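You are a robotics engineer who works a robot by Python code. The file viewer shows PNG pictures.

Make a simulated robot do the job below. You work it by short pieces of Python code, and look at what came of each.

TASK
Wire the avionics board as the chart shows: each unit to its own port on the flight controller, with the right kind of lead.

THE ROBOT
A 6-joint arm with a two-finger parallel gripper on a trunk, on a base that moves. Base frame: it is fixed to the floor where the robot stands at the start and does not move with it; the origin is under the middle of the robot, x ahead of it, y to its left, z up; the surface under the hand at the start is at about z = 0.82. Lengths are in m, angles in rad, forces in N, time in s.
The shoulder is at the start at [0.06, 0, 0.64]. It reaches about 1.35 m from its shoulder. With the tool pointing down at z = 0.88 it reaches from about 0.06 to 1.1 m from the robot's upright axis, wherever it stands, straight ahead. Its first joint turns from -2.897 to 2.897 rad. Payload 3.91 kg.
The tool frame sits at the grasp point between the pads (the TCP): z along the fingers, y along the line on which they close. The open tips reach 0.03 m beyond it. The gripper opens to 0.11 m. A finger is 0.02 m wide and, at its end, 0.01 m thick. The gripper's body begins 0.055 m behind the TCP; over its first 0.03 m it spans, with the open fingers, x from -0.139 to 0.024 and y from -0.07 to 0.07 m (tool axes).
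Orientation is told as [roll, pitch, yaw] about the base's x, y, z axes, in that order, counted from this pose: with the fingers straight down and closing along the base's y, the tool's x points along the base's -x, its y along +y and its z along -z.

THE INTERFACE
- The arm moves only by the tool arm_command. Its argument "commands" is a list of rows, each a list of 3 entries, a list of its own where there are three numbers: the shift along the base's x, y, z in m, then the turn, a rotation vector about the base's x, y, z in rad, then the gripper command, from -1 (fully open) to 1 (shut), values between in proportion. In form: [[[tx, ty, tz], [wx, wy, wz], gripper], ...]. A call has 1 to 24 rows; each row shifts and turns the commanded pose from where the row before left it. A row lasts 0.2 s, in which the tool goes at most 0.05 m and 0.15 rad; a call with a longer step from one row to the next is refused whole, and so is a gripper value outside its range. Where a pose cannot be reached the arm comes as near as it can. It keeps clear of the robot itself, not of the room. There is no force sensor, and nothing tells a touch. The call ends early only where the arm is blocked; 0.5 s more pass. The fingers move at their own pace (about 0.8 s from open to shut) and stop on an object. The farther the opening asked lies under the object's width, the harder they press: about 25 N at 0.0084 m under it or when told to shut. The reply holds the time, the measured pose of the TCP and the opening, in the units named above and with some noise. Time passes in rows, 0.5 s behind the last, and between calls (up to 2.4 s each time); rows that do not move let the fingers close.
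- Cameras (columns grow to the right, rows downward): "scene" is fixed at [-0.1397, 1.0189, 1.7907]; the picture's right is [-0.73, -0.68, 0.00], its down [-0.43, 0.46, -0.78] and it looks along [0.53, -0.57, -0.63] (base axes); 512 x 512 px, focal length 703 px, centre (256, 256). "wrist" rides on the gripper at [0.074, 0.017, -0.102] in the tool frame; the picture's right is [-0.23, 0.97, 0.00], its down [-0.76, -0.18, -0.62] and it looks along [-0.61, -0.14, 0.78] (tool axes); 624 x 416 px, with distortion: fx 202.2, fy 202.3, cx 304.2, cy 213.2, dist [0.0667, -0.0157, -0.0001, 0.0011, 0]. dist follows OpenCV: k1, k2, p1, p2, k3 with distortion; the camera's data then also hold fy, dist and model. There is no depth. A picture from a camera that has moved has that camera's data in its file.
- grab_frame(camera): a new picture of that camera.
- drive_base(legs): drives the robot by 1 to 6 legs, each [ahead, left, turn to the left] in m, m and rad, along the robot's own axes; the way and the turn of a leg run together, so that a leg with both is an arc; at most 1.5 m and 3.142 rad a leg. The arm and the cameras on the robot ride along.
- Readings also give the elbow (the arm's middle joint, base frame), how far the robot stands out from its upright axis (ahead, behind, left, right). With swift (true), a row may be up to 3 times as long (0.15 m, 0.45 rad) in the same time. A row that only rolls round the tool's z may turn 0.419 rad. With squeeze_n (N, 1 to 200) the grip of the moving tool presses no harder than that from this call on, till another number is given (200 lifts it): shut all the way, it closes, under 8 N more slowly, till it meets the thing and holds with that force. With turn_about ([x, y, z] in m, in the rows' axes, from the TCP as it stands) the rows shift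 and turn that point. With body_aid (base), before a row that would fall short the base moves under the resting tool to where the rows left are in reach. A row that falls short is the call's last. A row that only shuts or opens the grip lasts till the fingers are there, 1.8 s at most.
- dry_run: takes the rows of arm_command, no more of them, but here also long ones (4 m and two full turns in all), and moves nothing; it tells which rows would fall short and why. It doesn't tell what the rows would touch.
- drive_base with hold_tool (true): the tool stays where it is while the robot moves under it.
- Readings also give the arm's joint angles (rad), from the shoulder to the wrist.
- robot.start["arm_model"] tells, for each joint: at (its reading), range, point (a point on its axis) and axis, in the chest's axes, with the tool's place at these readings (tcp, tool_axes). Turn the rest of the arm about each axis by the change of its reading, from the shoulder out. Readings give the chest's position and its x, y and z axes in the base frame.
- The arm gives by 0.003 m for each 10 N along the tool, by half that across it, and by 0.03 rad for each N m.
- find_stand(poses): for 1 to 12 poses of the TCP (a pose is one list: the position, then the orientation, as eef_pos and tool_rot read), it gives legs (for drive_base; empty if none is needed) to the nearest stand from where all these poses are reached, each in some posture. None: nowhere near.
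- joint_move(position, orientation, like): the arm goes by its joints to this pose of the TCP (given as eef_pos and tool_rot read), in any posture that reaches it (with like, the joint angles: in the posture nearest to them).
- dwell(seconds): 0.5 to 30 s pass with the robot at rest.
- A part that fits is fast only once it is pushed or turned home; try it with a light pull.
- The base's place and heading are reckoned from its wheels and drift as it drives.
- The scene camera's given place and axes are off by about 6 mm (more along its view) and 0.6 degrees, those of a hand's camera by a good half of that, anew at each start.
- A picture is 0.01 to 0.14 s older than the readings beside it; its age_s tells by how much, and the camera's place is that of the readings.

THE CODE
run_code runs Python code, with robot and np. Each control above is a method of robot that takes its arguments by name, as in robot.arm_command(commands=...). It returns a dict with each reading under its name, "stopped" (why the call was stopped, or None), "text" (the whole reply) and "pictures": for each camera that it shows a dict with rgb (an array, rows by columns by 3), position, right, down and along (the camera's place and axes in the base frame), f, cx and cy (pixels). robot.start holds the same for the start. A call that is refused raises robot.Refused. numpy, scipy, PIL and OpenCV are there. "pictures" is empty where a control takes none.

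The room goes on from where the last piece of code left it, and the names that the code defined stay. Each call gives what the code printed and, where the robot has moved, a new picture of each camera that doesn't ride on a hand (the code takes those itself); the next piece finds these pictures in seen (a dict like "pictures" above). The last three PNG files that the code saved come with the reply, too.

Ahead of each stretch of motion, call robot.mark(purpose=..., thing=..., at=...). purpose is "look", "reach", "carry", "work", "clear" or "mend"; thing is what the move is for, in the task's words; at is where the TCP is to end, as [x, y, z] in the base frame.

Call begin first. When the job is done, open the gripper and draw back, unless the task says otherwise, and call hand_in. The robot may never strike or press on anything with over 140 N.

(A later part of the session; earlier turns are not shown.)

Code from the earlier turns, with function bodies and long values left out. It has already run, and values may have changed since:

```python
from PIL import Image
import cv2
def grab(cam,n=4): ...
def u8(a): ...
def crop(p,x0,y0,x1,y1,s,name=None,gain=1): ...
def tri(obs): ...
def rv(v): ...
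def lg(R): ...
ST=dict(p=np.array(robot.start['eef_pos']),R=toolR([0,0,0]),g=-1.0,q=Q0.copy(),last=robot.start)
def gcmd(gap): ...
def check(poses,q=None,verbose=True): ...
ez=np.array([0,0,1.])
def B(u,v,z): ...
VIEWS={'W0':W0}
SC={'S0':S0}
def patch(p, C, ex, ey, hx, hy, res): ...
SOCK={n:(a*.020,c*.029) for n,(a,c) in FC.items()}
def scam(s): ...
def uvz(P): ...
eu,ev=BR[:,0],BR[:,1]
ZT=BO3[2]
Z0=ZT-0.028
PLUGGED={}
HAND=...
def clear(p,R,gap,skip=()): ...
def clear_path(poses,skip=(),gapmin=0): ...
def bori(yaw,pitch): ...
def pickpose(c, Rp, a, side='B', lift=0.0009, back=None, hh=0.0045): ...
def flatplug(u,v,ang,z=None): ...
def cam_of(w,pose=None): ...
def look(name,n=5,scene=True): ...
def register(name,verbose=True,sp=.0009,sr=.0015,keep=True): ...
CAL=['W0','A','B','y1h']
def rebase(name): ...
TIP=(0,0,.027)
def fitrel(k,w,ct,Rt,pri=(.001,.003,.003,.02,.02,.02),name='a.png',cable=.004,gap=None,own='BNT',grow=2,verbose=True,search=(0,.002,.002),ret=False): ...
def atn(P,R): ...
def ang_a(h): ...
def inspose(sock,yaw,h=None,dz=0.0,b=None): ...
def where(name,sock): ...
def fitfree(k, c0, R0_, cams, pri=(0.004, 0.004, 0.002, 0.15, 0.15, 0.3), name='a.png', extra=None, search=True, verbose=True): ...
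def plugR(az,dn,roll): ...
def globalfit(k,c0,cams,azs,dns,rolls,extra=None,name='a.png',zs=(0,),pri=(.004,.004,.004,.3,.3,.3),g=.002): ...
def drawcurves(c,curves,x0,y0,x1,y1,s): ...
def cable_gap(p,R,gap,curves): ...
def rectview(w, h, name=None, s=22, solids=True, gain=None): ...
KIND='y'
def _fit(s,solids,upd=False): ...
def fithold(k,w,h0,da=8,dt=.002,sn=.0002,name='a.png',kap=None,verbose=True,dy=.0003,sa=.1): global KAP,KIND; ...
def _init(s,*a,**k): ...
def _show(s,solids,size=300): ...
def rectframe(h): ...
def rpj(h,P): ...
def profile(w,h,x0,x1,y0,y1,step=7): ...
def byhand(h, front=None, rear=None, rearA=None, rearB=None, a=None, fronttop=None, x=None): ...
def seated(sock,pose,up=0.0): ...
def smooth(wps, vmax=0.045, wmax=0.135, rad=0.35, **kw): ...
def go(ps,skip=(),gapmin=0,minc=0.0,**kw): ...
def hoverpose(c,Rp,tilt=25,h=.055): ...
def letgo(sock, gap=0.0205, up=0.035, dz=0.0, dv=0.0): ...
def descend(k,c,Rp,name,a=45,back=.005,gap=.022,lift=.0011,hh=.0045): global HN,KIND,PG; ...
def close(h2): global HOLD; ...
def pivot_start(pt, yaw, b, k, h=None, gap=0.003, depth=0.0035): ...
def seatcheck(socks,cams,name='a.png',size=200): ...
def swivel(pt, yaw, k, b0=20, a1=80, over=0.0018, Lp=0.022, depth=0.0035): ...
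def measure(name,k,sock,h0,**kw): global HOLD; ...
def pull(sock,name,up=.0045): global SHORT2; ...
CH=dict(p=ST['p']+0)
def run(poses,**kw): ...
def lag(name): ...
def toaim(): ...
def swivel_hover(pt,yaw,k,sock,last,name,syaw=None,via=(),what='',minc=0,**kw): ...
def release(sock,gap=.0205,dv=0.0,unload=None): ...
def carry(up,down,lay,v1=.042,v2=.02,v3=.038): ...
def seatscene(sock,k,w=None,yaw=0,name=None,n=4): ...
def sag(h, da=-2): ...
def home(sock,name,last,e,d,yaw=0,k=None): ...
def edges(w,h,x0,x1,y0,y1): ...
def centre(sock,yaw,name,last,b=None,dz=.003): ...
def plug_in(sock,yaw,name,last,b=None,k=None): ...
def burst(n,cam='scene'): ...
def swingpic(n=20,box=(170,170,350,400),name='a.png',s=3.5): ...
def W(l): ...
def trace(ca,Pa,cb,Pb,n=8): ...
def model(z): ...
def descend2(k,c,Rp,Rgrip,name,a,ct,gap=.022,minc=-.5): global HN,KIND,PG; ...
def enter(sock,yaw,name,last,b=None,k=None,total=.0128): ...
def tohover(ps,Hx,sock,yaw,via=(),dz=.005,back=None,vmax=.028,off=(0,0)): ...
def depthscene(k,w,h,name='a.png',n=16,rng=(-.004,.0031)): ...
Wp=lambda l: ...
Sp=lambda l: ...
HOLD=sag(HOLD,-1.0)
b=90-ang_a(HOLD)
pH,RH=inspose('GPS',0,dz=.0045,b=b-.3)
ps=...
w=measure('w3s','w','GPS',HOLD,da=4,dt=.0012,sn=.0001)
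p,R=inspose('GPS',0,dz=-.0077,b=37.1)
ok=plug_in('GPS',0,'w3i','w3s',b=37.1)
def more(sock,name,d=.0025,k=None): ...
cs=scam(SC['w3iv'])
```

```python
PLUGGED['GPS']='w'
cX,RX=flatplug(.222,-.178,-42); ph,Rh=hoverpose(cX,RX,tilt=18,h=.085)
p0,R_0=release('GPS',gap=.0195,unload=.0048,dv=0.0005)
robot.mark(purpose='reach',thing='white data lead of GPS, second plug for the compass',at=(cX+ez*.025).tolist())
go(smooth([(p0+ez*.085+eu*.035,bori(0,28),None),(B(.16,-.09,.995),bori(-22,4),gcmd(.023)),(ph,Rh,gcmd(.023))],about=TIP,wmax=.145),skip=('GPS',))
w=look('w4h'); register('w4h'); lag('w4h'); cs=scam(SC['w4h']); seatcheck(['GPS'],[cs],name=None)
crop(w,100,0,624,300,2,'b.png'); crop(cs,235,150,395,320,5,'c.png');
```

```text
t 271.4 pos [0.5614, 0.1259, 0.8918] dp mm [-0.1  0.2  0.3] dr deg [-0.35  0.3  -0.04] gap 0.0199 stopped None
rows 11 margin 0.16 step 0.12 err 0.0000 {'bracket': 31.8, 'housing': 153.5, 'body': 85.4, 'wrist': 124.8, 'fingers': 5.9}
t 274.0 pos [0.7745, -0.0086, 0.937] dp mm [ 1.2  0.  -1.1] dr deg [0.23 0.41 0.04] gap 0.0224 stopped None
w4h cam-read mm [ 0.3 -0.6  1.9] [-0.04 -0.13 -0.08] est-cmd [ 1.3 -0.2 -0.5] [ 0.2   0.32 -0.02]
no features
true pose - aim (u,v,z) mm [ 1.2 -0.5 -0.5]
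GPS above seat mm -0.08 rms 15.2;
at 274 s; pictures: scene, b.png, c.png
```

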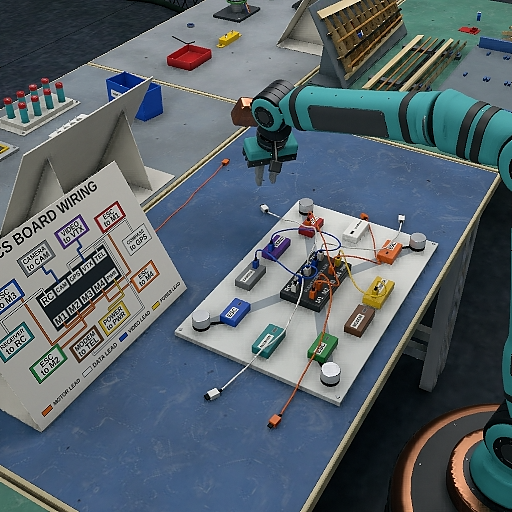

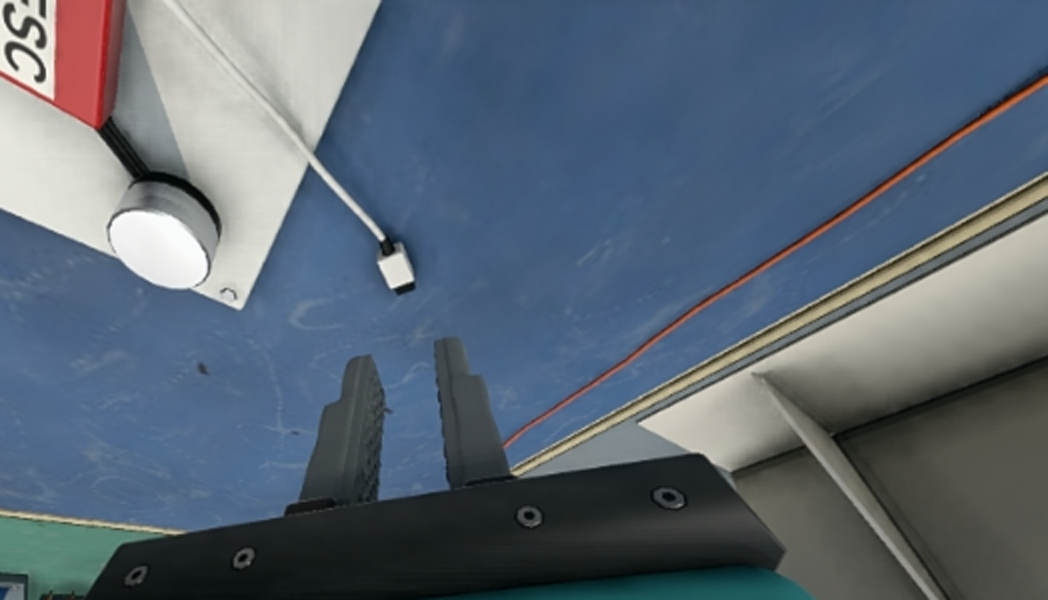

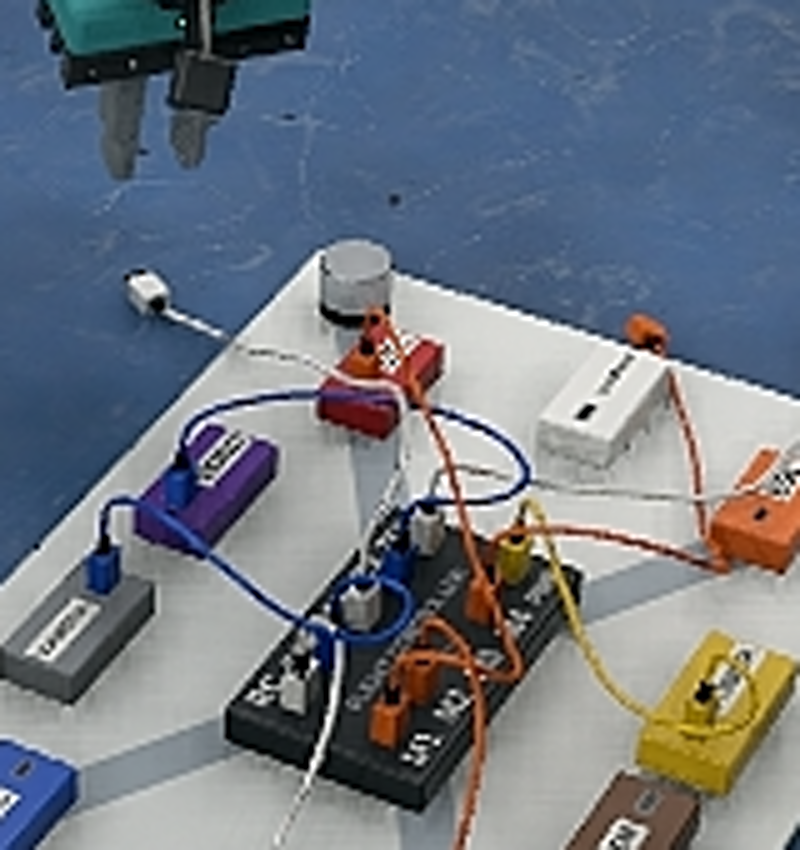

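```python
cw=cam_of(w); X,e=tri([(cw,np.array([100+396/2,268/2])),(cs,np.array([235+148/5,150+291/5]))]); print(uvz(X)-[0,0,Z0],e)
cX,RX=globalfit('w',X,[cw,cs],np.arange(-50,0,10),[0,10],[0,90],name='a.png',pri=(.004,.004,.002,.2,.2,.3))
cw2=cam_of(VIEWS['w3iv']); Wp=lambda l:np.array(l)/3+[0,120]; Sp=lambda l:np.array(l)/5+[235,150]
Ls=Sp([(365,580),(372,530),(395,480),(405,430),(398,395),(370,385),(330,375),(280,357),(230,345),(170,310)])
print(trace(cw2,Wp([(820,165),(720,190),(620,250),(530,325),(480,390),(472,450)]),cs,Ls).round(0))
print(trace(cw,np.array([(165,3),(230,70),(300,145),(350,205)])/2+[100,0],cs,Ls).round(0))
for a in (48,45,40,35):
    pg,Rg=pickpose(cX,RX,a,lift=.002,back=.005); q=uvz(pg+HAND['housing']@Rg.T); print(a,clear(pg,Rg,.022),(q.min(0)-[0,0,ZT]).round(3),(q.max(0)-[0,0,ZT]).round(3))
```

```text
[ 0.2336 -0.1941  0.0044] [array([-1.5, -0.5]), array([-0.7, -0.2])]
free w uv [ 233.4 -192.5] above board -6.9 table 5.1 az -33.1 nose down -0.1 roll -0.1 rms 5.7 sd [0.11 0.13 0.2 ] [0.8 0.4 0.3]
[[  20.  -12.   47.    1.]
 [  22.  -30.   53.    0.]
 [  36.  -21.  101.    0.]
 [  41.  -72.   54.    0.]
 [  53.  -96.   41.    2.]
 [  71. -138.    4.    0.]]
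[[ 107. -193. -127.    0.]
 [ 144. -155.   -8.    0.]
 [ 171. -167.  -19.    0.]
 [ 199. -176.  -21.    1.]]
48 {'bracket': 137.8, 'housing': 1.2, 'body': 9.7, 'wrist': 55.4, 'fingers': 2.6} [ 0.094 -0.107 -0.001] [ 0.125 -0.073  0.026]
45 {'bracket': 136.6, 'housing': 9.3, 'body': 13.5, 'wrist': 61.9, 'fingers': 2.6} [ 0.096 -0.108  0.006] [ 0.126 -0.074  0.035]
40 {'bracket': 133.8, 'housing': 22.2, 'body': 19.4, 'wrist': 77.3, 'fingers': 2.6} [ 0.099 -0.111  0.019] [ 0.131 -0.076  0.049]
35 {'bracket': 130.0, 'housing': 35.6, 'body': 24.9, 'wrist': 92.0, 'fingers': 2.6} [ 0.104 -0.115  0.031] [ 0.137 -0.079  0.062]
at 274 s; pictures: a.png
```

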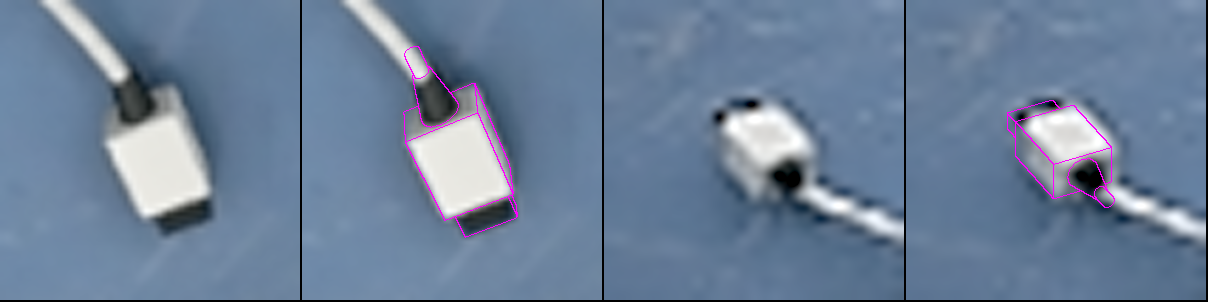

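```python
cX=np.r_[cX[:2],Z0+.0047]; RX=plugR(-33.1,0,0)
rebase('w4h'); ST['p']=ST['p']*.7+CH['p']*.3
pg,Rg=pickpose(cX,RX,40,lift=.0022,back=.005); PG=(pg,Rg); HN=(Rg.T@(cX-pg),Rg.T@RX)
Rm=rv(lg(Rg@ST['R'].T)*.8)@ST['R']
go(smooth([(cX+ez*.026-Rm@HN[0],Rm,gcmd(.023)),(pg,Rg,gcmd(.023))],about=TIP,vmax=.024,wmax=.12),minc=-.5)
def atplug(k,c,Rp,name):
    global KIND
    w=look(name,scene=False); p,R=w['pose']; h=(R.T@(c-p),R.T@Rp)
    h2=fitrel(k,w,*h,pri=(.0003,.003,.003,.005,.005,.02),search=(0,.002,.002),name=None,verbose=False)
    KIND=k; rectview(w,h2,'a.png'); d=HN[1].T@(h2[0]-HN[0]); print('plug off its planned place (along, across, up) mm',(d*1e3).round(2)); lag(name); return h2,d
h2,d=atplug('w',cX,RX,'w4g'); Image.open('a.png').resize((668,334)).save('b.png'); assert np.abs(d).max()<.0026
close(h2); w=look('w4c',n=3,scene=False); print(w['gap']); HOLD=fithold('w',w,HOLD,da=0,dt=.0012,name='a.png',sn=.0001); toaim()
```

```text
rows 5 margin 0.57 step 0.16 err 0.0000 {'bracket': 133.6, 'housing': 22.0, 'body': 19.2, 'wrist': 77.0, 'fingers': 2.4}
t 275.5 pos [0.7776, -0.0162, 0.8512] dp mm [ 1.4  0.6 -0.1] dr deg [-0.24  0.1  -0.2 ] gap 0.0224 stopped None
w4g cam-read mm [ 0.3  0.3 -0.1] [ 0.14 -0.07 -0.17] est-cmd [ 1.5  0.7 -0.2] [-0.15  0.05 -0.32]
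plug off its planned place (along, across, up) mm [-1.15 -1.77  1.72]
true pose - aim (u,v,z) mm [ 2.5  0.  -0.5]
t 276.1 pos [0.7762, -0.018, 0.8516] dp mm [0.8 0.8 0.3] dr deg [ 0.11 -0.22 -0.24] gap 0.0132 stopped None
w4c cam-read mm [0.5 0.5 0.2] [ 0.    0.06 -0.01] est-cmd [1.  0.9 0.4] [ 0.11 -0.17 -0.24]
0.0132
hold: start t 0.0 a 0 shift [0.03 0.15 0.02] a 40.9 rms 4.9 sd 0.08 0.4 c [ 3.94 -0.15 29.39] nose [-8.16 -0.15 39.87]
at 276 s; pictures: scene, b.png, a.png
```

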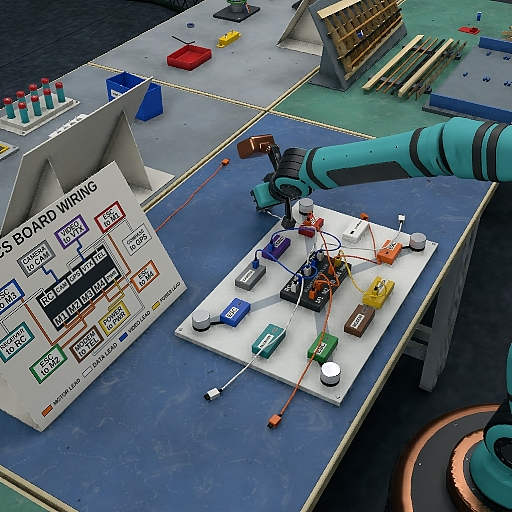

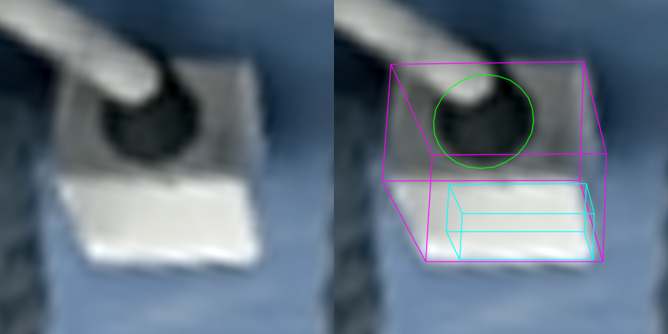

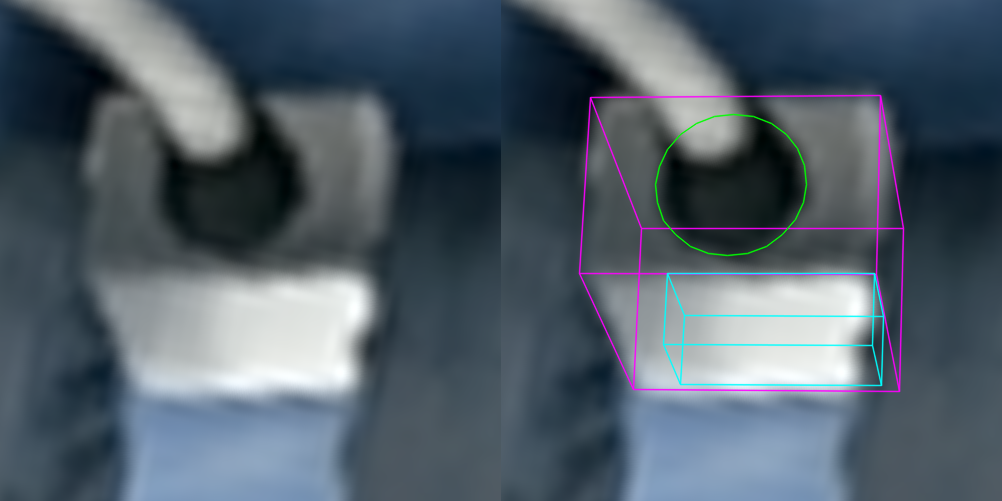

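```python
PT=(-.017,-.208); ps_,Rs_=pivot_start(PT,0,20,'w')
ps=carry([(.228,-.193,.885,-31,-28),(.15,-.215,.96,-16,-4),(.03,-.215,.955,-3,14),(ps_+ez*.045,Rs_),(ps_+ez*.016,Rs_)],[],[],v1=.038)
robot.mark(purpose='carry',thing='white data lead of GPS, second plug to the compass',at=(ps_+ez*.016).tolist())
go(ps,gapmin=.014); w=look('w4p'); M=register('w4p'); lag('w4p')
HOLD=fithold('w',w,HOLD,da=4,dt=.0008,name='a.png'); crop(w,100,0,624,300,2,'b.png'); crop(SC['w4p'],260,170,440,330,5,'c.png');
```

```text
rows 13 margin 0.38 step 0.20 err 0.0000 {'bracket': 44.9, 'housing': 31.7, 'body': 26.4, 'wrist': 73.5, 'fingers': 8.3}
t 279.2 pos [0.5517, -0.0922, 0.9026] dp mm [-0.3 -0.6  0.5] dr deg [-0.16 -0.04  0.09] gap 0.0131 stopped None
w4p cam-read mm [-0.   0.5  0.4] [-0.03 -0.13 -0.1 ] est-cmd [-0.3 -0.4  0.6] [-0.18 -0.13  0.02]
reg w4p shift uvz mm [0.54 0.71 0.14] [ 0.03 -0.02 -0.  ] sd [0.23 0.34 0.51] n 3 med 0.10 {'TM4': 0.2, 'TPWR': 0.1, 'TF1': 0.1}
true pose - aim (u,v,z) mm [0.1 0.4 0.8]
hold: start t 0.0 a 0 shift [ 0.05  0.34 -0.04] a 40.4 rms 5.0 sd 0.11 0.5 c [ 3.92  0.04 29.46] nose [-8.27  0.04 39.82]
at 280 s; pictures: scene, a.png, b.png, c.png
```

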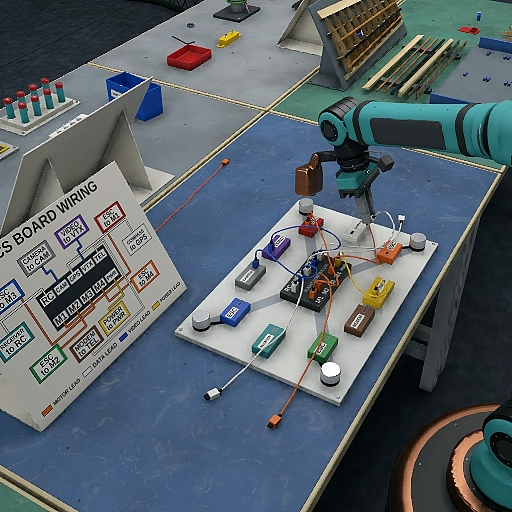

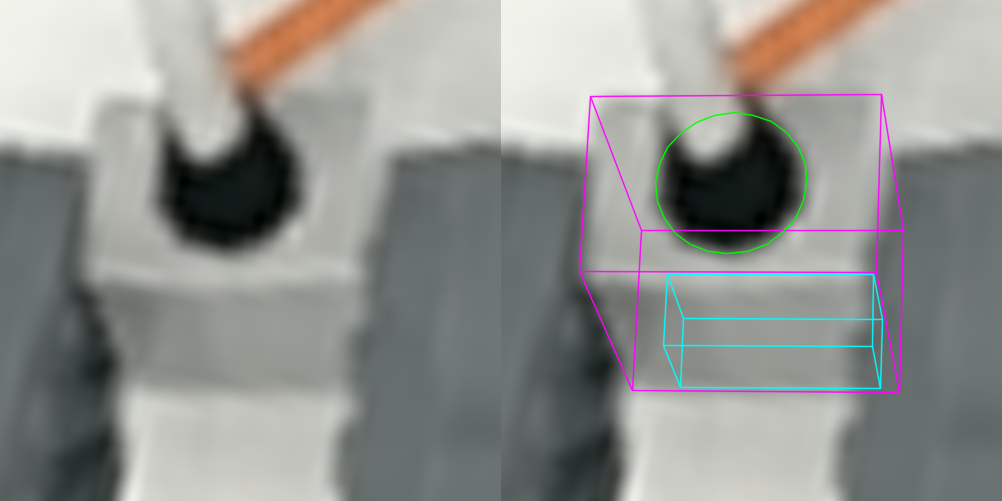

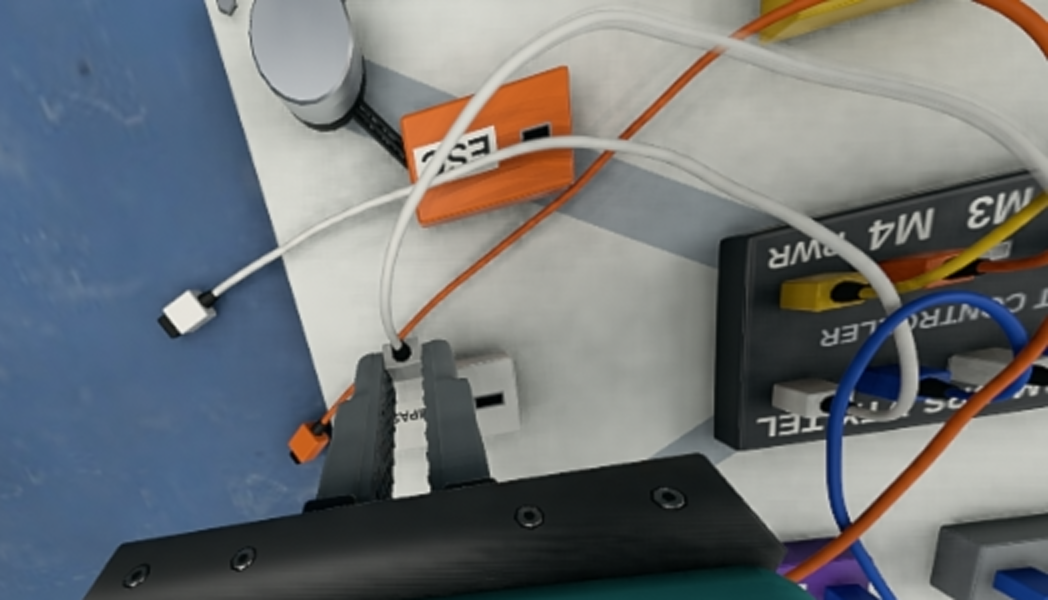

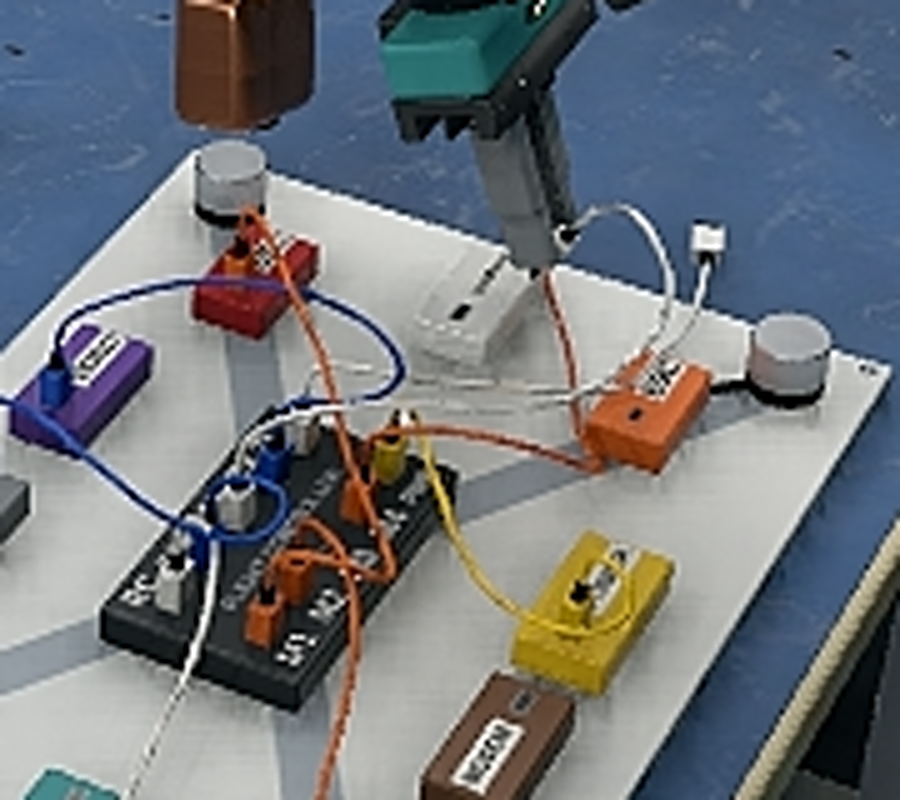

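```python
def sockview(name,sock,out='b.png',hu=.012,hv=.016,res=.00005):
    w=VIEWS[name]; c=cam_of(w); im=patch(c,B(*SOCK[sock],ZT),ev,eu,hv,hu,res); im=u8(im).copy(); H_,W_=im.shape[:2]
    cv2.drawMarker(im,(W_//2,H_//2),(0,255,0),0,14,1); cv2.rectangle(im,(W_//2-int(.0065/res),H_//2-int(.003/res)),(W_//2+int(.0065/res),H_//2+int(.003/res)),(0,255,255),1)
    if out: Image.fromarray(im).save(out)
    return im
a_=sockview('w4p','compass',None); b_=sockview('w4p','oESC',None); Image.fromarray(np.hstack([a_,b_])).save('c.png')
def swivel_hover(pt,yaw,k,sock,last,name,syaw=None,via=(),what='',minc=0,dz=.004,**kw):
    rebase(last); ps,Hx=swivel(pt,yaw,k,**kw); hv=tohover(ps,Hx,sock,yaw if syaw is None else syaw,via=via,dz=dz)
    robot.mark(purpose='work',thing='swivel the plug upright for '+sock,at=ps[-1][0].tolist())
    go(ps,gapmin=.009,squeeze_n=10,minc=minc)
    robot.mark(purpose='carry',thing=what+' into '+sock,at=(hv[-1][0]-ez*(.007+dz)).tolist())
    go(hv,gapmin=.009,squeeze_n=200,minc=minc)
    print('expected',Hx[0]); w=measure(name,k,sock,Hx); lag(name); return w
OFFH=(.0012,0)
w=swivel_hover(PT,0,'w','compass','w4p','w4s',what='white data lead of GPS, second plug',dz=.011)
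sockview('w4s','compass');
```

```text
rows 9 margin 0.46 step 0.03 err 0.0000 {'bracket': 28.8, 'housing': 161.5, 'body': 83.3, 'wrist': 151.0, 'fingers': 4.8}
t 281.8 pos [0.5627, -0.09, 0.8903] dp mm [-0.5 -0.7 -1.8] dr deg [ 0.09  0.63 -0.12] gap 0.0134 stopped None
rows 3 margin 0.58 step 0.03 err 0.0000 {'bracket': 64.5, 'housing': 165.8, 'body': 98.3, 'wrist': 166.5, 'fingers': 15.3}
t 283.1 pos [0.5759, -0.0569, 0.906] dp mm [ 1.2 -0.8 -0.5] dr deg [0.12 0.23 0.  ] gap 0.0131 stopped None
expected [0.0075 0.     0.0315]
w4s cam-read mm [ 0.7  1.  -0.1] [ 0.02 -0.15 -0.06] est-cmd [ 1.5 -0.5 -0.6] [ 0.13  0.12 -0.03]
reg w4s shift uvz mm [ 0.1  -0.27  0.17] [0.01 0.01 0.03] sd [0.22 0.33 0.46] n 3 med 0.06 {'TM3': 0.1, 'TM4': 0.1, 'TF1': 0.0}
hold: start t -1.2 a 6 shift [ 0.07  0.12 -1.18] a 86.8 rms 5.9 sd 0.1 0.6 c [ 8.6  -0.18 31.76] nose [ 7.72 -0.18 47.73]
nose - socket mm [-0.63 -1.16 10.67] axis lean u,v deg [-6.9  0.2] yaw -0.0
true pose - aim (u,v,z) mm [ 1.6 -0.7  0.4]
at 283 s; pictures: scene, c.png, a.png, b.png
```

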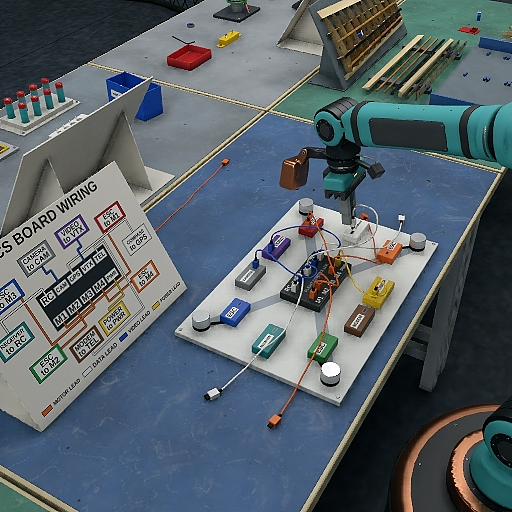

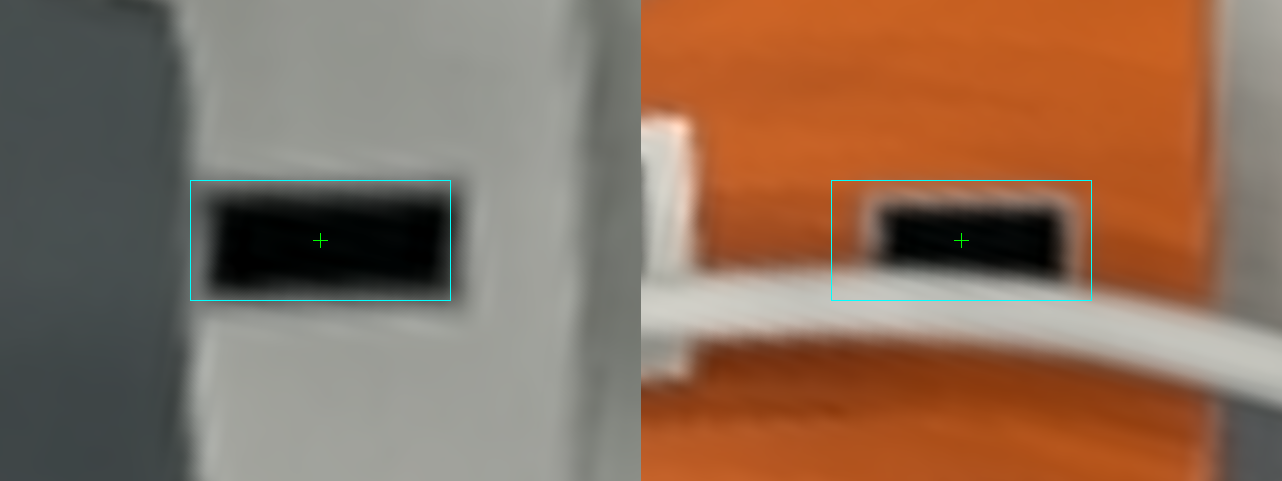

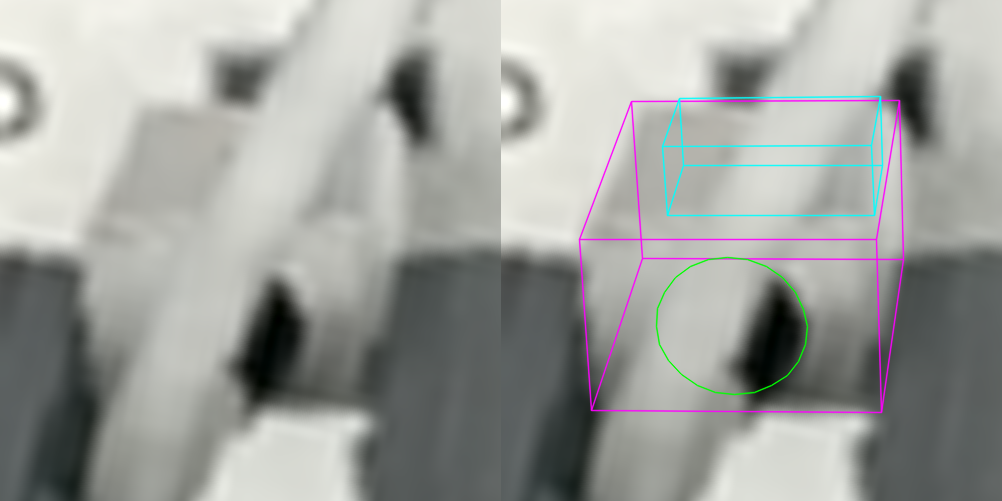

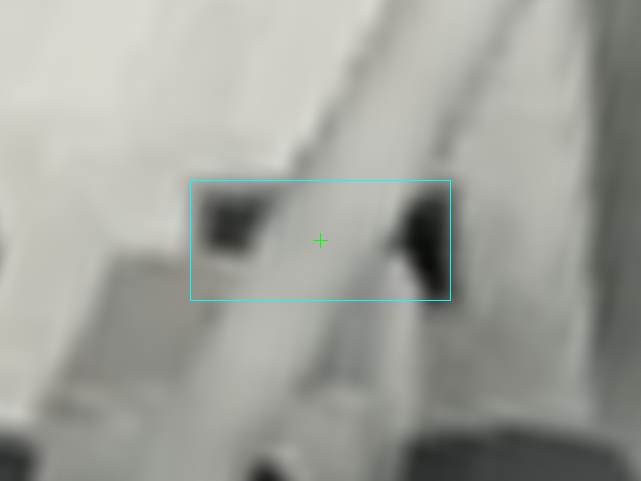

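```python
Hb=byhand(HOLD,front=105,rear=322); Hd=depthscene('w',w,Hb,name='c.png'); s=(Hd[0]-Hb[0]); HOLD=(Hb[0]+s*.7,Hb[1])
SOCK['compass']=tuple(np.array(SOCK['compass'])+[.0001,.0003]); where('w4s','compass')
e=centre('compass',0,'w4ic','w4s',dz=.0035); rectview(VIEWS['w4ic'],HOLD,'a.png'); sockview('w4ic','compass');
```

```text
by hand: a 85.2 c [ 8.59 -0.18 31.75] nose [ 7.25 -0.18 47.7 ] res [-0.  -0.   0.  -0.1]
depth shift mm -1.5 [44.8 43.5 41.7 39.7 38.3 38.1 38.4 39.5 41.4 43.5 45.1 46.5 47.5 48.3 49.2]
nose - socket mm [-0.56 -1.35 11.62] axis lean u,v deg [-5.3  0.2] yaw -0.0
t 283.8 pos [0.5734, -0.0562, 0.8984] dp mm [ 1.1 -0.  -0.9] dr deg [-0.18  0.02  0.05] gap 0.0131 stopped None
w4ic cam-read mm [0.2 0.5 1. ] [ 0.02 -0.14 -0.04] est-cmd [ 1.1  0.1 -0.5] [-0.16 -0.08  0.02]
nose - socket mm [ 0.19 -0.59  3.24] axis lean u,v deg [ 0.  -0.2] yaw -0.0
true pose - aim (u,v,z) mm [ 1.8 -1.1  0.1]
at 284 s; pictures: scene, c.png, a.png, b.png
```

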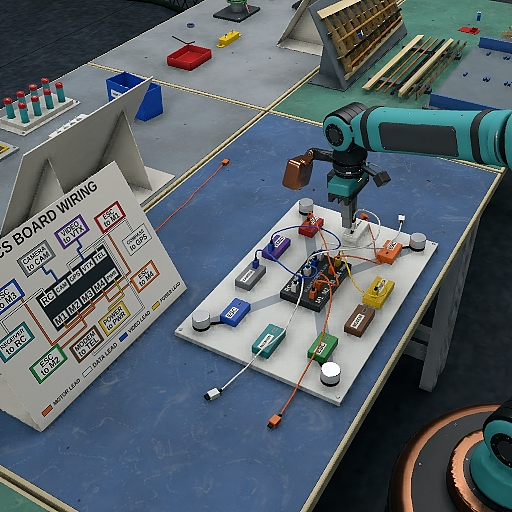

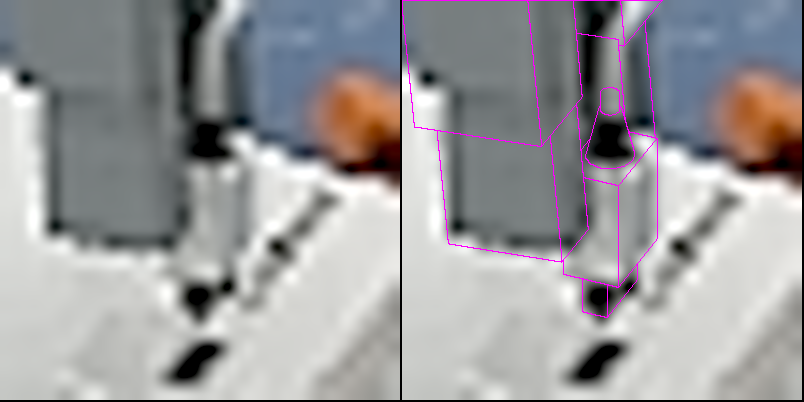

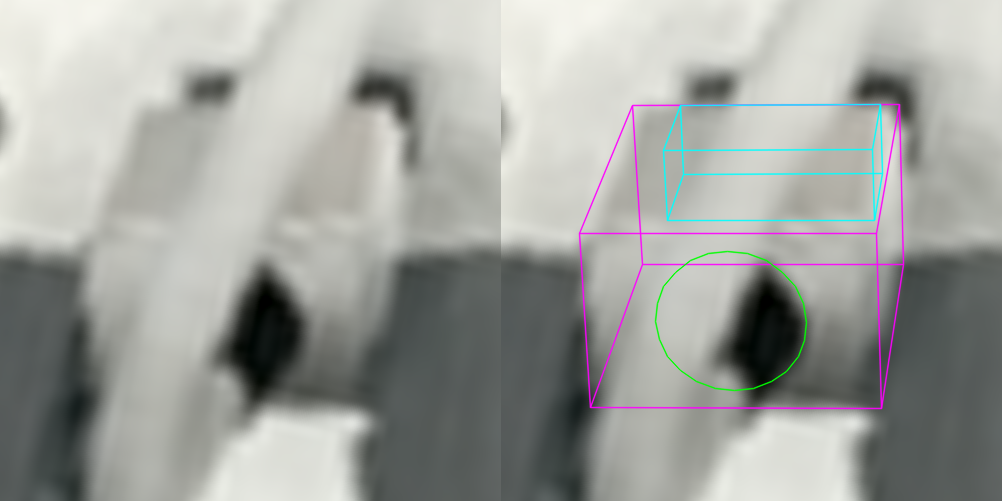

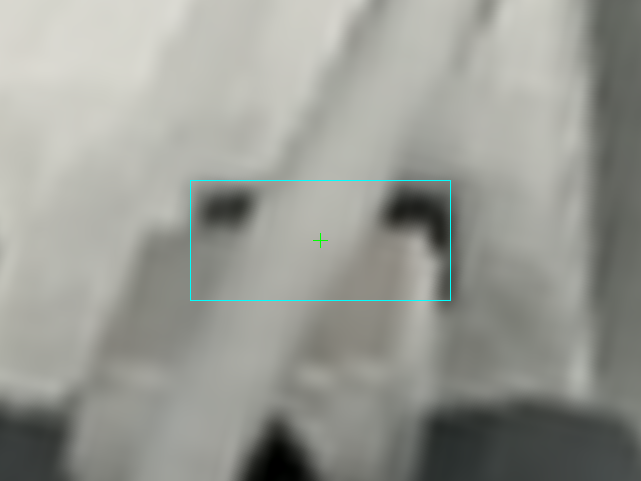

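```python
SOCK['compass']=tuple(np.array(SOCK['compass'])+[.0001,.0002])
ok=enter('compass',0,'w4i','w4ic',total=.0135); print(ok)
```

```text
t 284.9 pos [0.5714, -0.0561, 0.8923] dp mm [-1.  -0.1  3. ] dr deg [-0.18  0.02  0.05] gap 0.0131 stopped None
w4it cam-read mm [0.1 1.4 0.2] [-0.03  0.01 -0.12] est-cmd [-1.   0.3  3.1] [-0.2   0.02 -0.03]
reg w4it shift uvz mm [-0.   -0.55  0.42] [ 0.02 -0.   -0.01] sd [0.2  0.41 0.5 ] n 2 med 0.05 {'TM4': 0.0, 'TF1': 0.1}
nose - socket mm [-1.03 -0.18 -2.97] axis lean u,v deg [-0.  -0.2] yaw -0.0
true pose - aim (u,v,z) mm [ 1.  -1.1  3.6]
plug shift in the fingers px [-1.5  -1.14  0.91]
t 285.6 pos [0.572, -0.0572, 0.8886] dp mm [-0.4 -1.2  6.3] dr deg [-0.32  0.1   0.06] gap 0.0131 stopped None
w4iu cam-read mm [ 0.2  1.5 -1.2] [ 0.03  0.02 -0.18] est-cmd [-0.3 -0.7  5.9] [-0.29  0.12 -0.06]
reg w4iu shift uvz mm [-0.31  0.65  0.41] [0.02 0.   0.02] sd [0.19 0.4  0.49] n 2 med 0.02 {'TM4': 0.0, 'TF1': 0.0}
nose - socket mm [-1.05 -0.21 -7.16] axis lean u,v deg [-0.2 -0.2] yaw -0.0
true pose - aim (u,v,z) mm [ 1.  -1.1  6.4]
pressing mm 6.3 plug shift px [-1.8  -1.47  0.91]
compass scene: above seat -0.5 mm [32. 30. 30. 35. 36. 35. 34. 35.]
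True
at 286 s; pictures: scene
```

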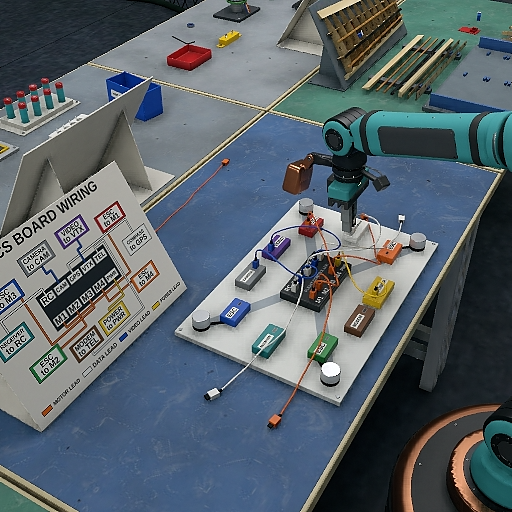

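```python
PLUGGED['compass']='w'; rectview(VIEWS['w4iu'],HOLD,'b.png')
c2=cam_of(VIEWS['w3h']); c3=cam_of(VIEWS['o3h'])
cQ,RQ=globalfit('o',B(.403,.052,Z0+.0045),[c2],np.arange(80,105,5),[0],[0],name='c.png',pri=(.005,.005,.0003,.005,.005,.2),g=.006)
ph,Rh=hoverpose(cQ,RQ,tilt=39,h=.042); q=uvz(ph+HAND['bracket']@Rh.T); print(q.min(0),q.max(0))
toaim(); p0=ST['p']+ez*.018; R_0=ST['R']
ps=smooth([(p0+ez*.08,bori(0,2),None),(B(.2,-.11,1.0),bori(45,-20),gcmd(.023)),(B(.375,-.005,.93),bori(86,-37),gcmd(.023)),(ph,Rh,gcmd(.023))],about=TIP,wmax=.145,p0=p0); print(check(ps))
```

```text
free o uv [404.1  53.7] above board -7.6 table 4.4 az 94.1 nose down -0.1 roll 0.1 rms 4.4 sd [0.11 0.25 0.17] [0.3 0.2 0.4]
[0.3494 0.0388 0.9924] [0.4265 0.1162 1.0638]
rows 16 limit margin 0.50 maxstep 0.13 err 0.0000 min|q5| 1.26 q [-0.13  0.55  1.23  0.67  1.5  -1.83]
(array([-0.1305,  0.5509,  1.2327,  0.6725,  1.5036, -1.8266]), np.float64(0.5035675925740546), np.float64(0.13050360969871455), np.float64(7.146623305158436e-06))
at 286 s; pictures: b.png, c.png
```

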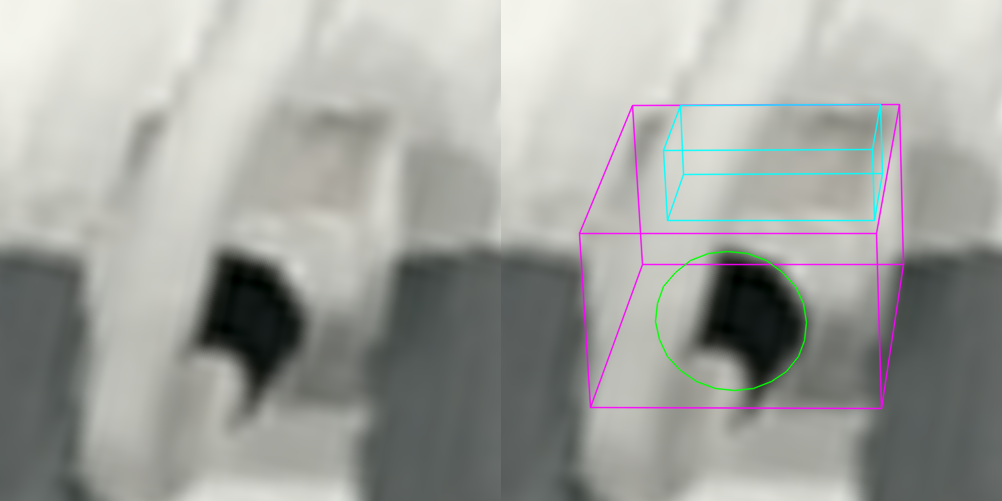

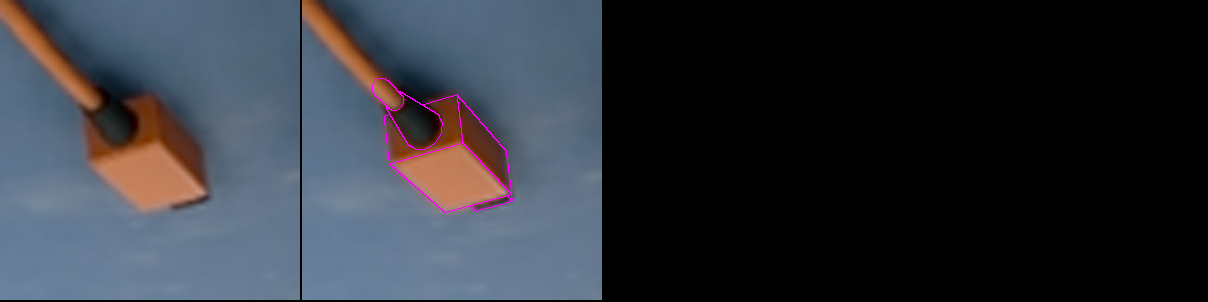

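```python
p0,R_0=release('compass',gap=.0205,unload=.0055,dv=0.0)
robot.mark(purpose='reach',thing='orange motor lead for the blue ESC, first plug',at=(cQ+ez*.025).tolist())
go(smooth([(p0+ez*.085,bori(0,2),None),(B(.2,-.11,1.0),bori(45,-20),gcmd(.023)),(B(.375,-.005,.93),bori(86,-37),gcmd(.023)),(ph,Rh,gcmd(.023))],about=TIP,wmax=.145),skip=('compass',))
w=look('o5h'); lag('o5h')
cQ,RQ=fitfree('o',cQ,RQ,[cam_of(w)],pri=(.005,.005,.0004,.005,.005,.2),name='a.png')
s_,_=grab('scene',6); cs=scam(s_); seatcheck(['compass','GPS'],[cs],name='b.png'); crop(cs,235,190,425,330,6,'c.png');
```

```text
t 286.7 pos [0.5704, -0.0567, 0.9009] dp mm [ 0.  -1.4  0.2] dr deg [-0.09 -0.14 -0.01] gap 0.0208 stopped None
rows 16 margin 0.50 step 0.13 err 0.0000 {'bracket': 113.5, 'housing': 90.8, 'body': 95.0, 'wrist': 135.1, 'fingers': 27.3}
t 290.5 pos [0.911, 0.2398, 0.8899] dp mm [ 1.  -0.1 -1.3] dr deg [-0.03  0.18 -0.17] gap 0.022 stopped None
o5h cam-read mm [ 0.  -0.1  0.5] [ 0.01  0.05 -0.07] est-cmd [ 1.  -0.2 -1.2] [-0.03  0.21 -0.21]
true pose - aim (u,v,z) mm [ 0.9 -0.4 -1.2]
free o uv [403.3  51.4] above board -8.1 table 3.9 az 94.0 nose down -0.1 roll 0.2 rms 4.4 sd [0.09 0.3  0.21] [0.3 0.2 0.4]
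compass above seat mm -0.62 rms 13.0; GPS above seat mm -0.29 rms 16.3;
at 290 s; pictures: scene, a.png, b.png, c.png
```

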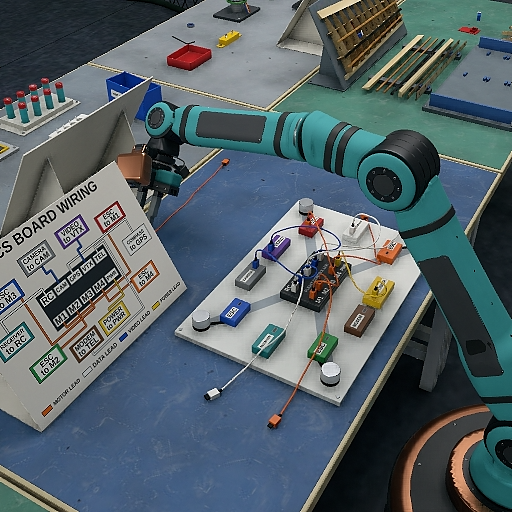

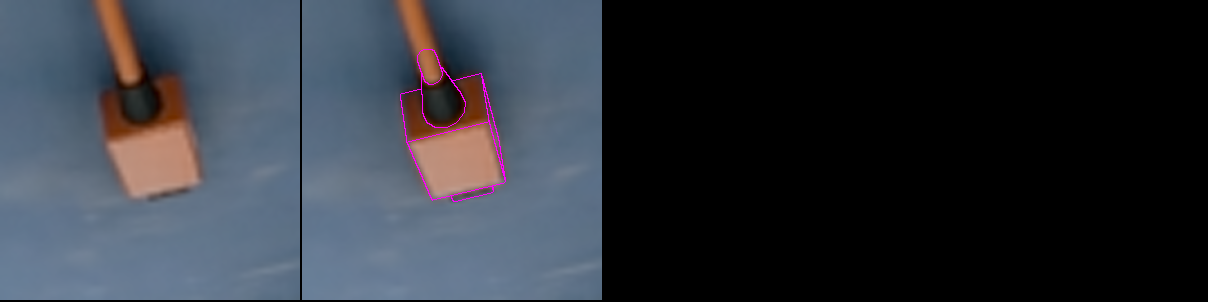

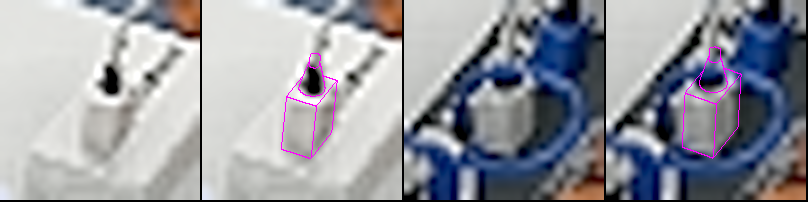

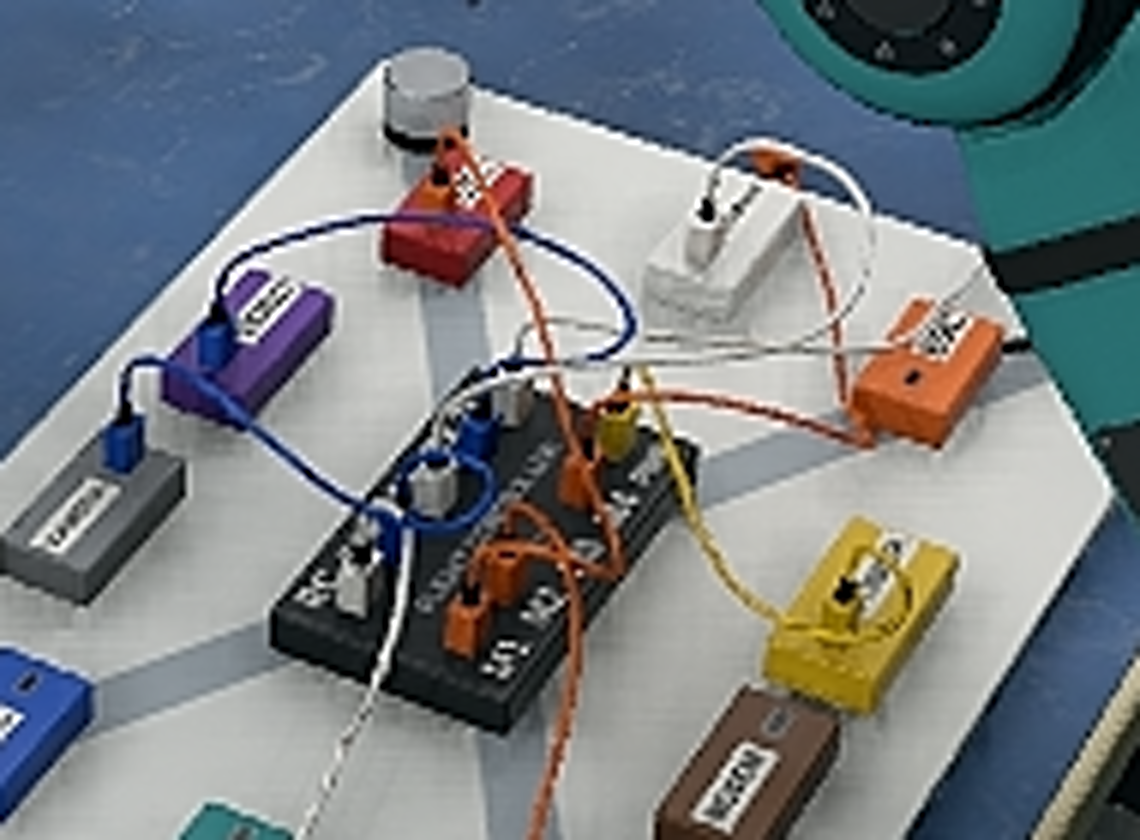

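```python
rebase('o5h'); ST['p']=ST['p']*.7+CH['p']*.3; h2=descend('o',cQ,RQ,'o5g',a=45,back=.005,lift=.0025); lag('o5g'); Image.open('a.png').resize((668,334)).save('b.png')
d=HN[1].T@(h2[0]-HN[0]); assert np.abs(d).max()<.0026
close(h2); w=look('o5c',n=3,scene=False); print(w['gap']); HOLD=fithold('o',w,HOLD,da=0,dt=.0012,name='a.png',sn=.0001); toaim()
PT=(.078,.157); ps_,Rs_=pivot_start(PT,0,20,'o')
ps=carry([(.39,.02,.875,90,-40),(.27,-.025,.975,48,-14),(.115,.07,.99,6,4),(ps_+ez*.06+eu*.002-ev*.006,bori(0,15)),(ps_+ez*.016,Rs_)],[],[],v1=.04)
print(len(ps),check(ps),clear_path(ps,gapmin=.014))
for p,R,g in ps:
    q=uvz(p+HAND['bracket']@R.T); dd=np.where(q[:,1]>.135,((q[:,2]-Z0)*.5-(q[:,0]-.229)*.866),np.hypot(np.maximum((q[:,2]-Z0)*.5-(q[:,0]-.229)*.866,0),.135-q[:,1])); print((uvz(p+R@HOLD[0])*1e3).round(0),round(dd.min()*1e3),end=' | ')
```

```text
rows 3 margin 0.51 step 0.05 err 0.0000 {'bracket': 135.9, 'housing': 35.6, 'body': 47.8, 'wrist': 81.5, 'fingers': 1.9}
t 291.6 pos [0.9112, 0.2345, 0.8493] dp mm [ 0.3  1.2 -0.4] dr deg [-0.12 -0.29 -0.09] gap 0.022 stopped None
o5g cam-read mm [-1.3  0.   1.4] [0.02 0.03 0.09] est-cmd [-0.2  1.2  0.1] [-0.11 -0.27 -0.03]
plug off its planned place (along, across, up) mm [-0.97  0.53  0.62]
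true pose - aim (u,v,z) mm [ 0.7  0.9 -0.7]
t 292.4 pos [0.9102, 0.2358, 0.8503] dp mm [-0.1  2.7  0.6] dr deg [ 0.2   0.06 -0.08] gap 0.0129 stopped None
o5c cam-read mm [-0.3 -1.6  0.3] [0.01 0.04 0.13] est-cmd [-0.2  2.1  0.7] [0.21 0.09 0.01]
0.0129
hold: start t 1.2 a 0 shift [0.01 0.36 1.03] a 45.6 rms 4.0 sd 0.09 0.4 c [ 4.07  0.06 30.27] nose [-7.12  0.06 41.71]
rows 19 limit margin 0.42 maxstep 0.16 err 0.0000 min|q5| 1.31 q [-0.48  0.12  1.77  0.09  1.59  0.25]
19 (array([-0.481 ,  0.1185,  1.7698,  0.0893,  1.5913,  0.2502]), np.float64(0.4158508428970549), np.float64(0.16022132315385074), np.float64(6.917149755995784e-06)) {'bracket': 75.6, 'housing': 42.9, 'body': 54.4, 'wrist': 88.7, 'fingers': 7.9}
[398.  41. 842.] 45 | [388.  22. 873.] 55 | [371.  13. 891.] 53 | [353.   6. 906.] 50 | [335.  -1. 921.] 50 | [317.  -8. 936.] 53 | [298. -13. 950.] 58 | [277. -14. 962.] 62 | [255. -10. 972.] 66 | [232.  -1. 977.] 68 | [207.  13. 981.] 70 | [182.  29. 983.] 74 | [156.  44. 986.] 82 | [131.  62. 986.] 89 | [107.  87. 974.] 88 | [ 91. 114. 951.] 79 | [ 77. 141. 928.] 71 | [ 69. 154. 895.] 52 | [ 67. 157. 877.] 40 |
at 292 s; pictures: scene, b.png, a.png
```

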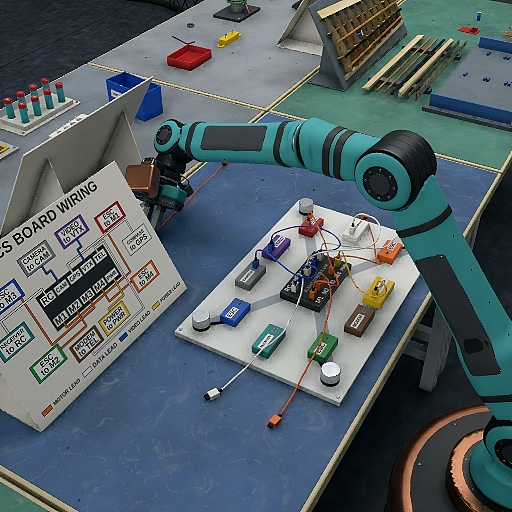

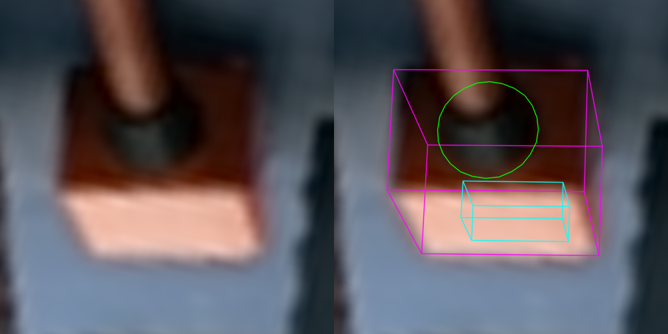

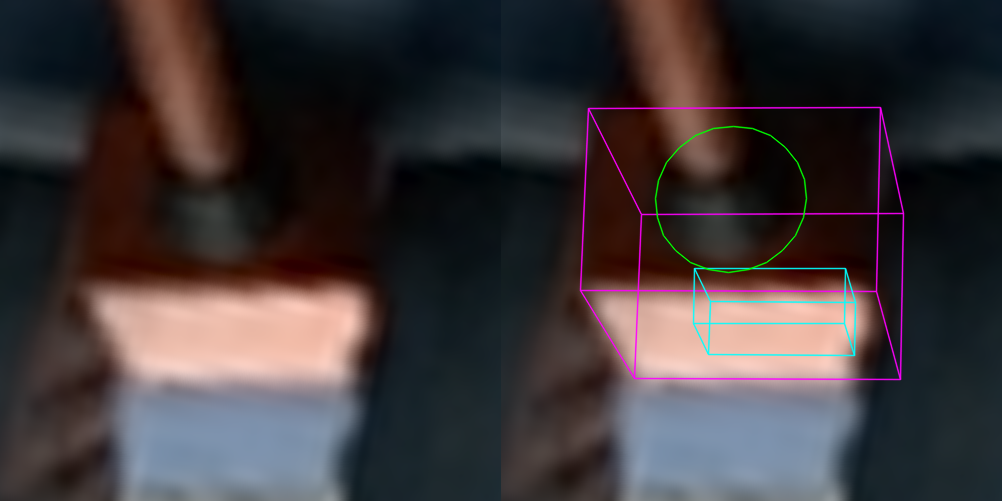

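```python
robot.mark(purpose='carry',thing='orange motor lead, first plug to the blue ESC',at=(ps_+ez*.016).tolist())
go(ps,gapmin=.014); w=look('o5p'); M=register('o5p'); lag('o5p')
HOLD=fithold('o',w,HOLD,da=4,dt=.0008,name='a.png'); crop(w,0,0,624,330,2,'b.png'); sockview('o5p','bESC','c.png');
```

```text
rows 19 margin 0.42 step 0.16 err 0.0000 {'bracket': 75.6, 'housing': 42.9, 'body': 54.4, 'wrist': 88.7, 'fingers': 7.9}
t 296.7 pos [0.5685, 0.2859, 0.9031] dp mm [ 0.5  0.4 -0.5] dr deg [0.09 0.08 0.22] gap 0.0128 stopped None
o5p cam-read mm [ 0.9  0.5 -0.6] [0.05 0.01 0.01] est-cmd [ 0.8  0.6 -0.8] [0.13 0.08 0.23]
reg o5p shift uvz mm [ 0.35 -1.37  0.61] [ 0.04 -0.01  0.01] sd [0.11 0.11 0.18] n 10 med 0.12 {}
true pose - aim (u,v,z) mm [ 1.2 -1.  -0.1]
hold: start t 0.0 a -2 shift [ 0.04  0.08 -0.21] a 44.2 rms 4.4 sd 0.12 0.8 c [ 4.19 -0.22 30.44] nose [-7.27 -0.22 41.6 ]
at 297 s; pictures: scene, a.png, b.png, c.png
```

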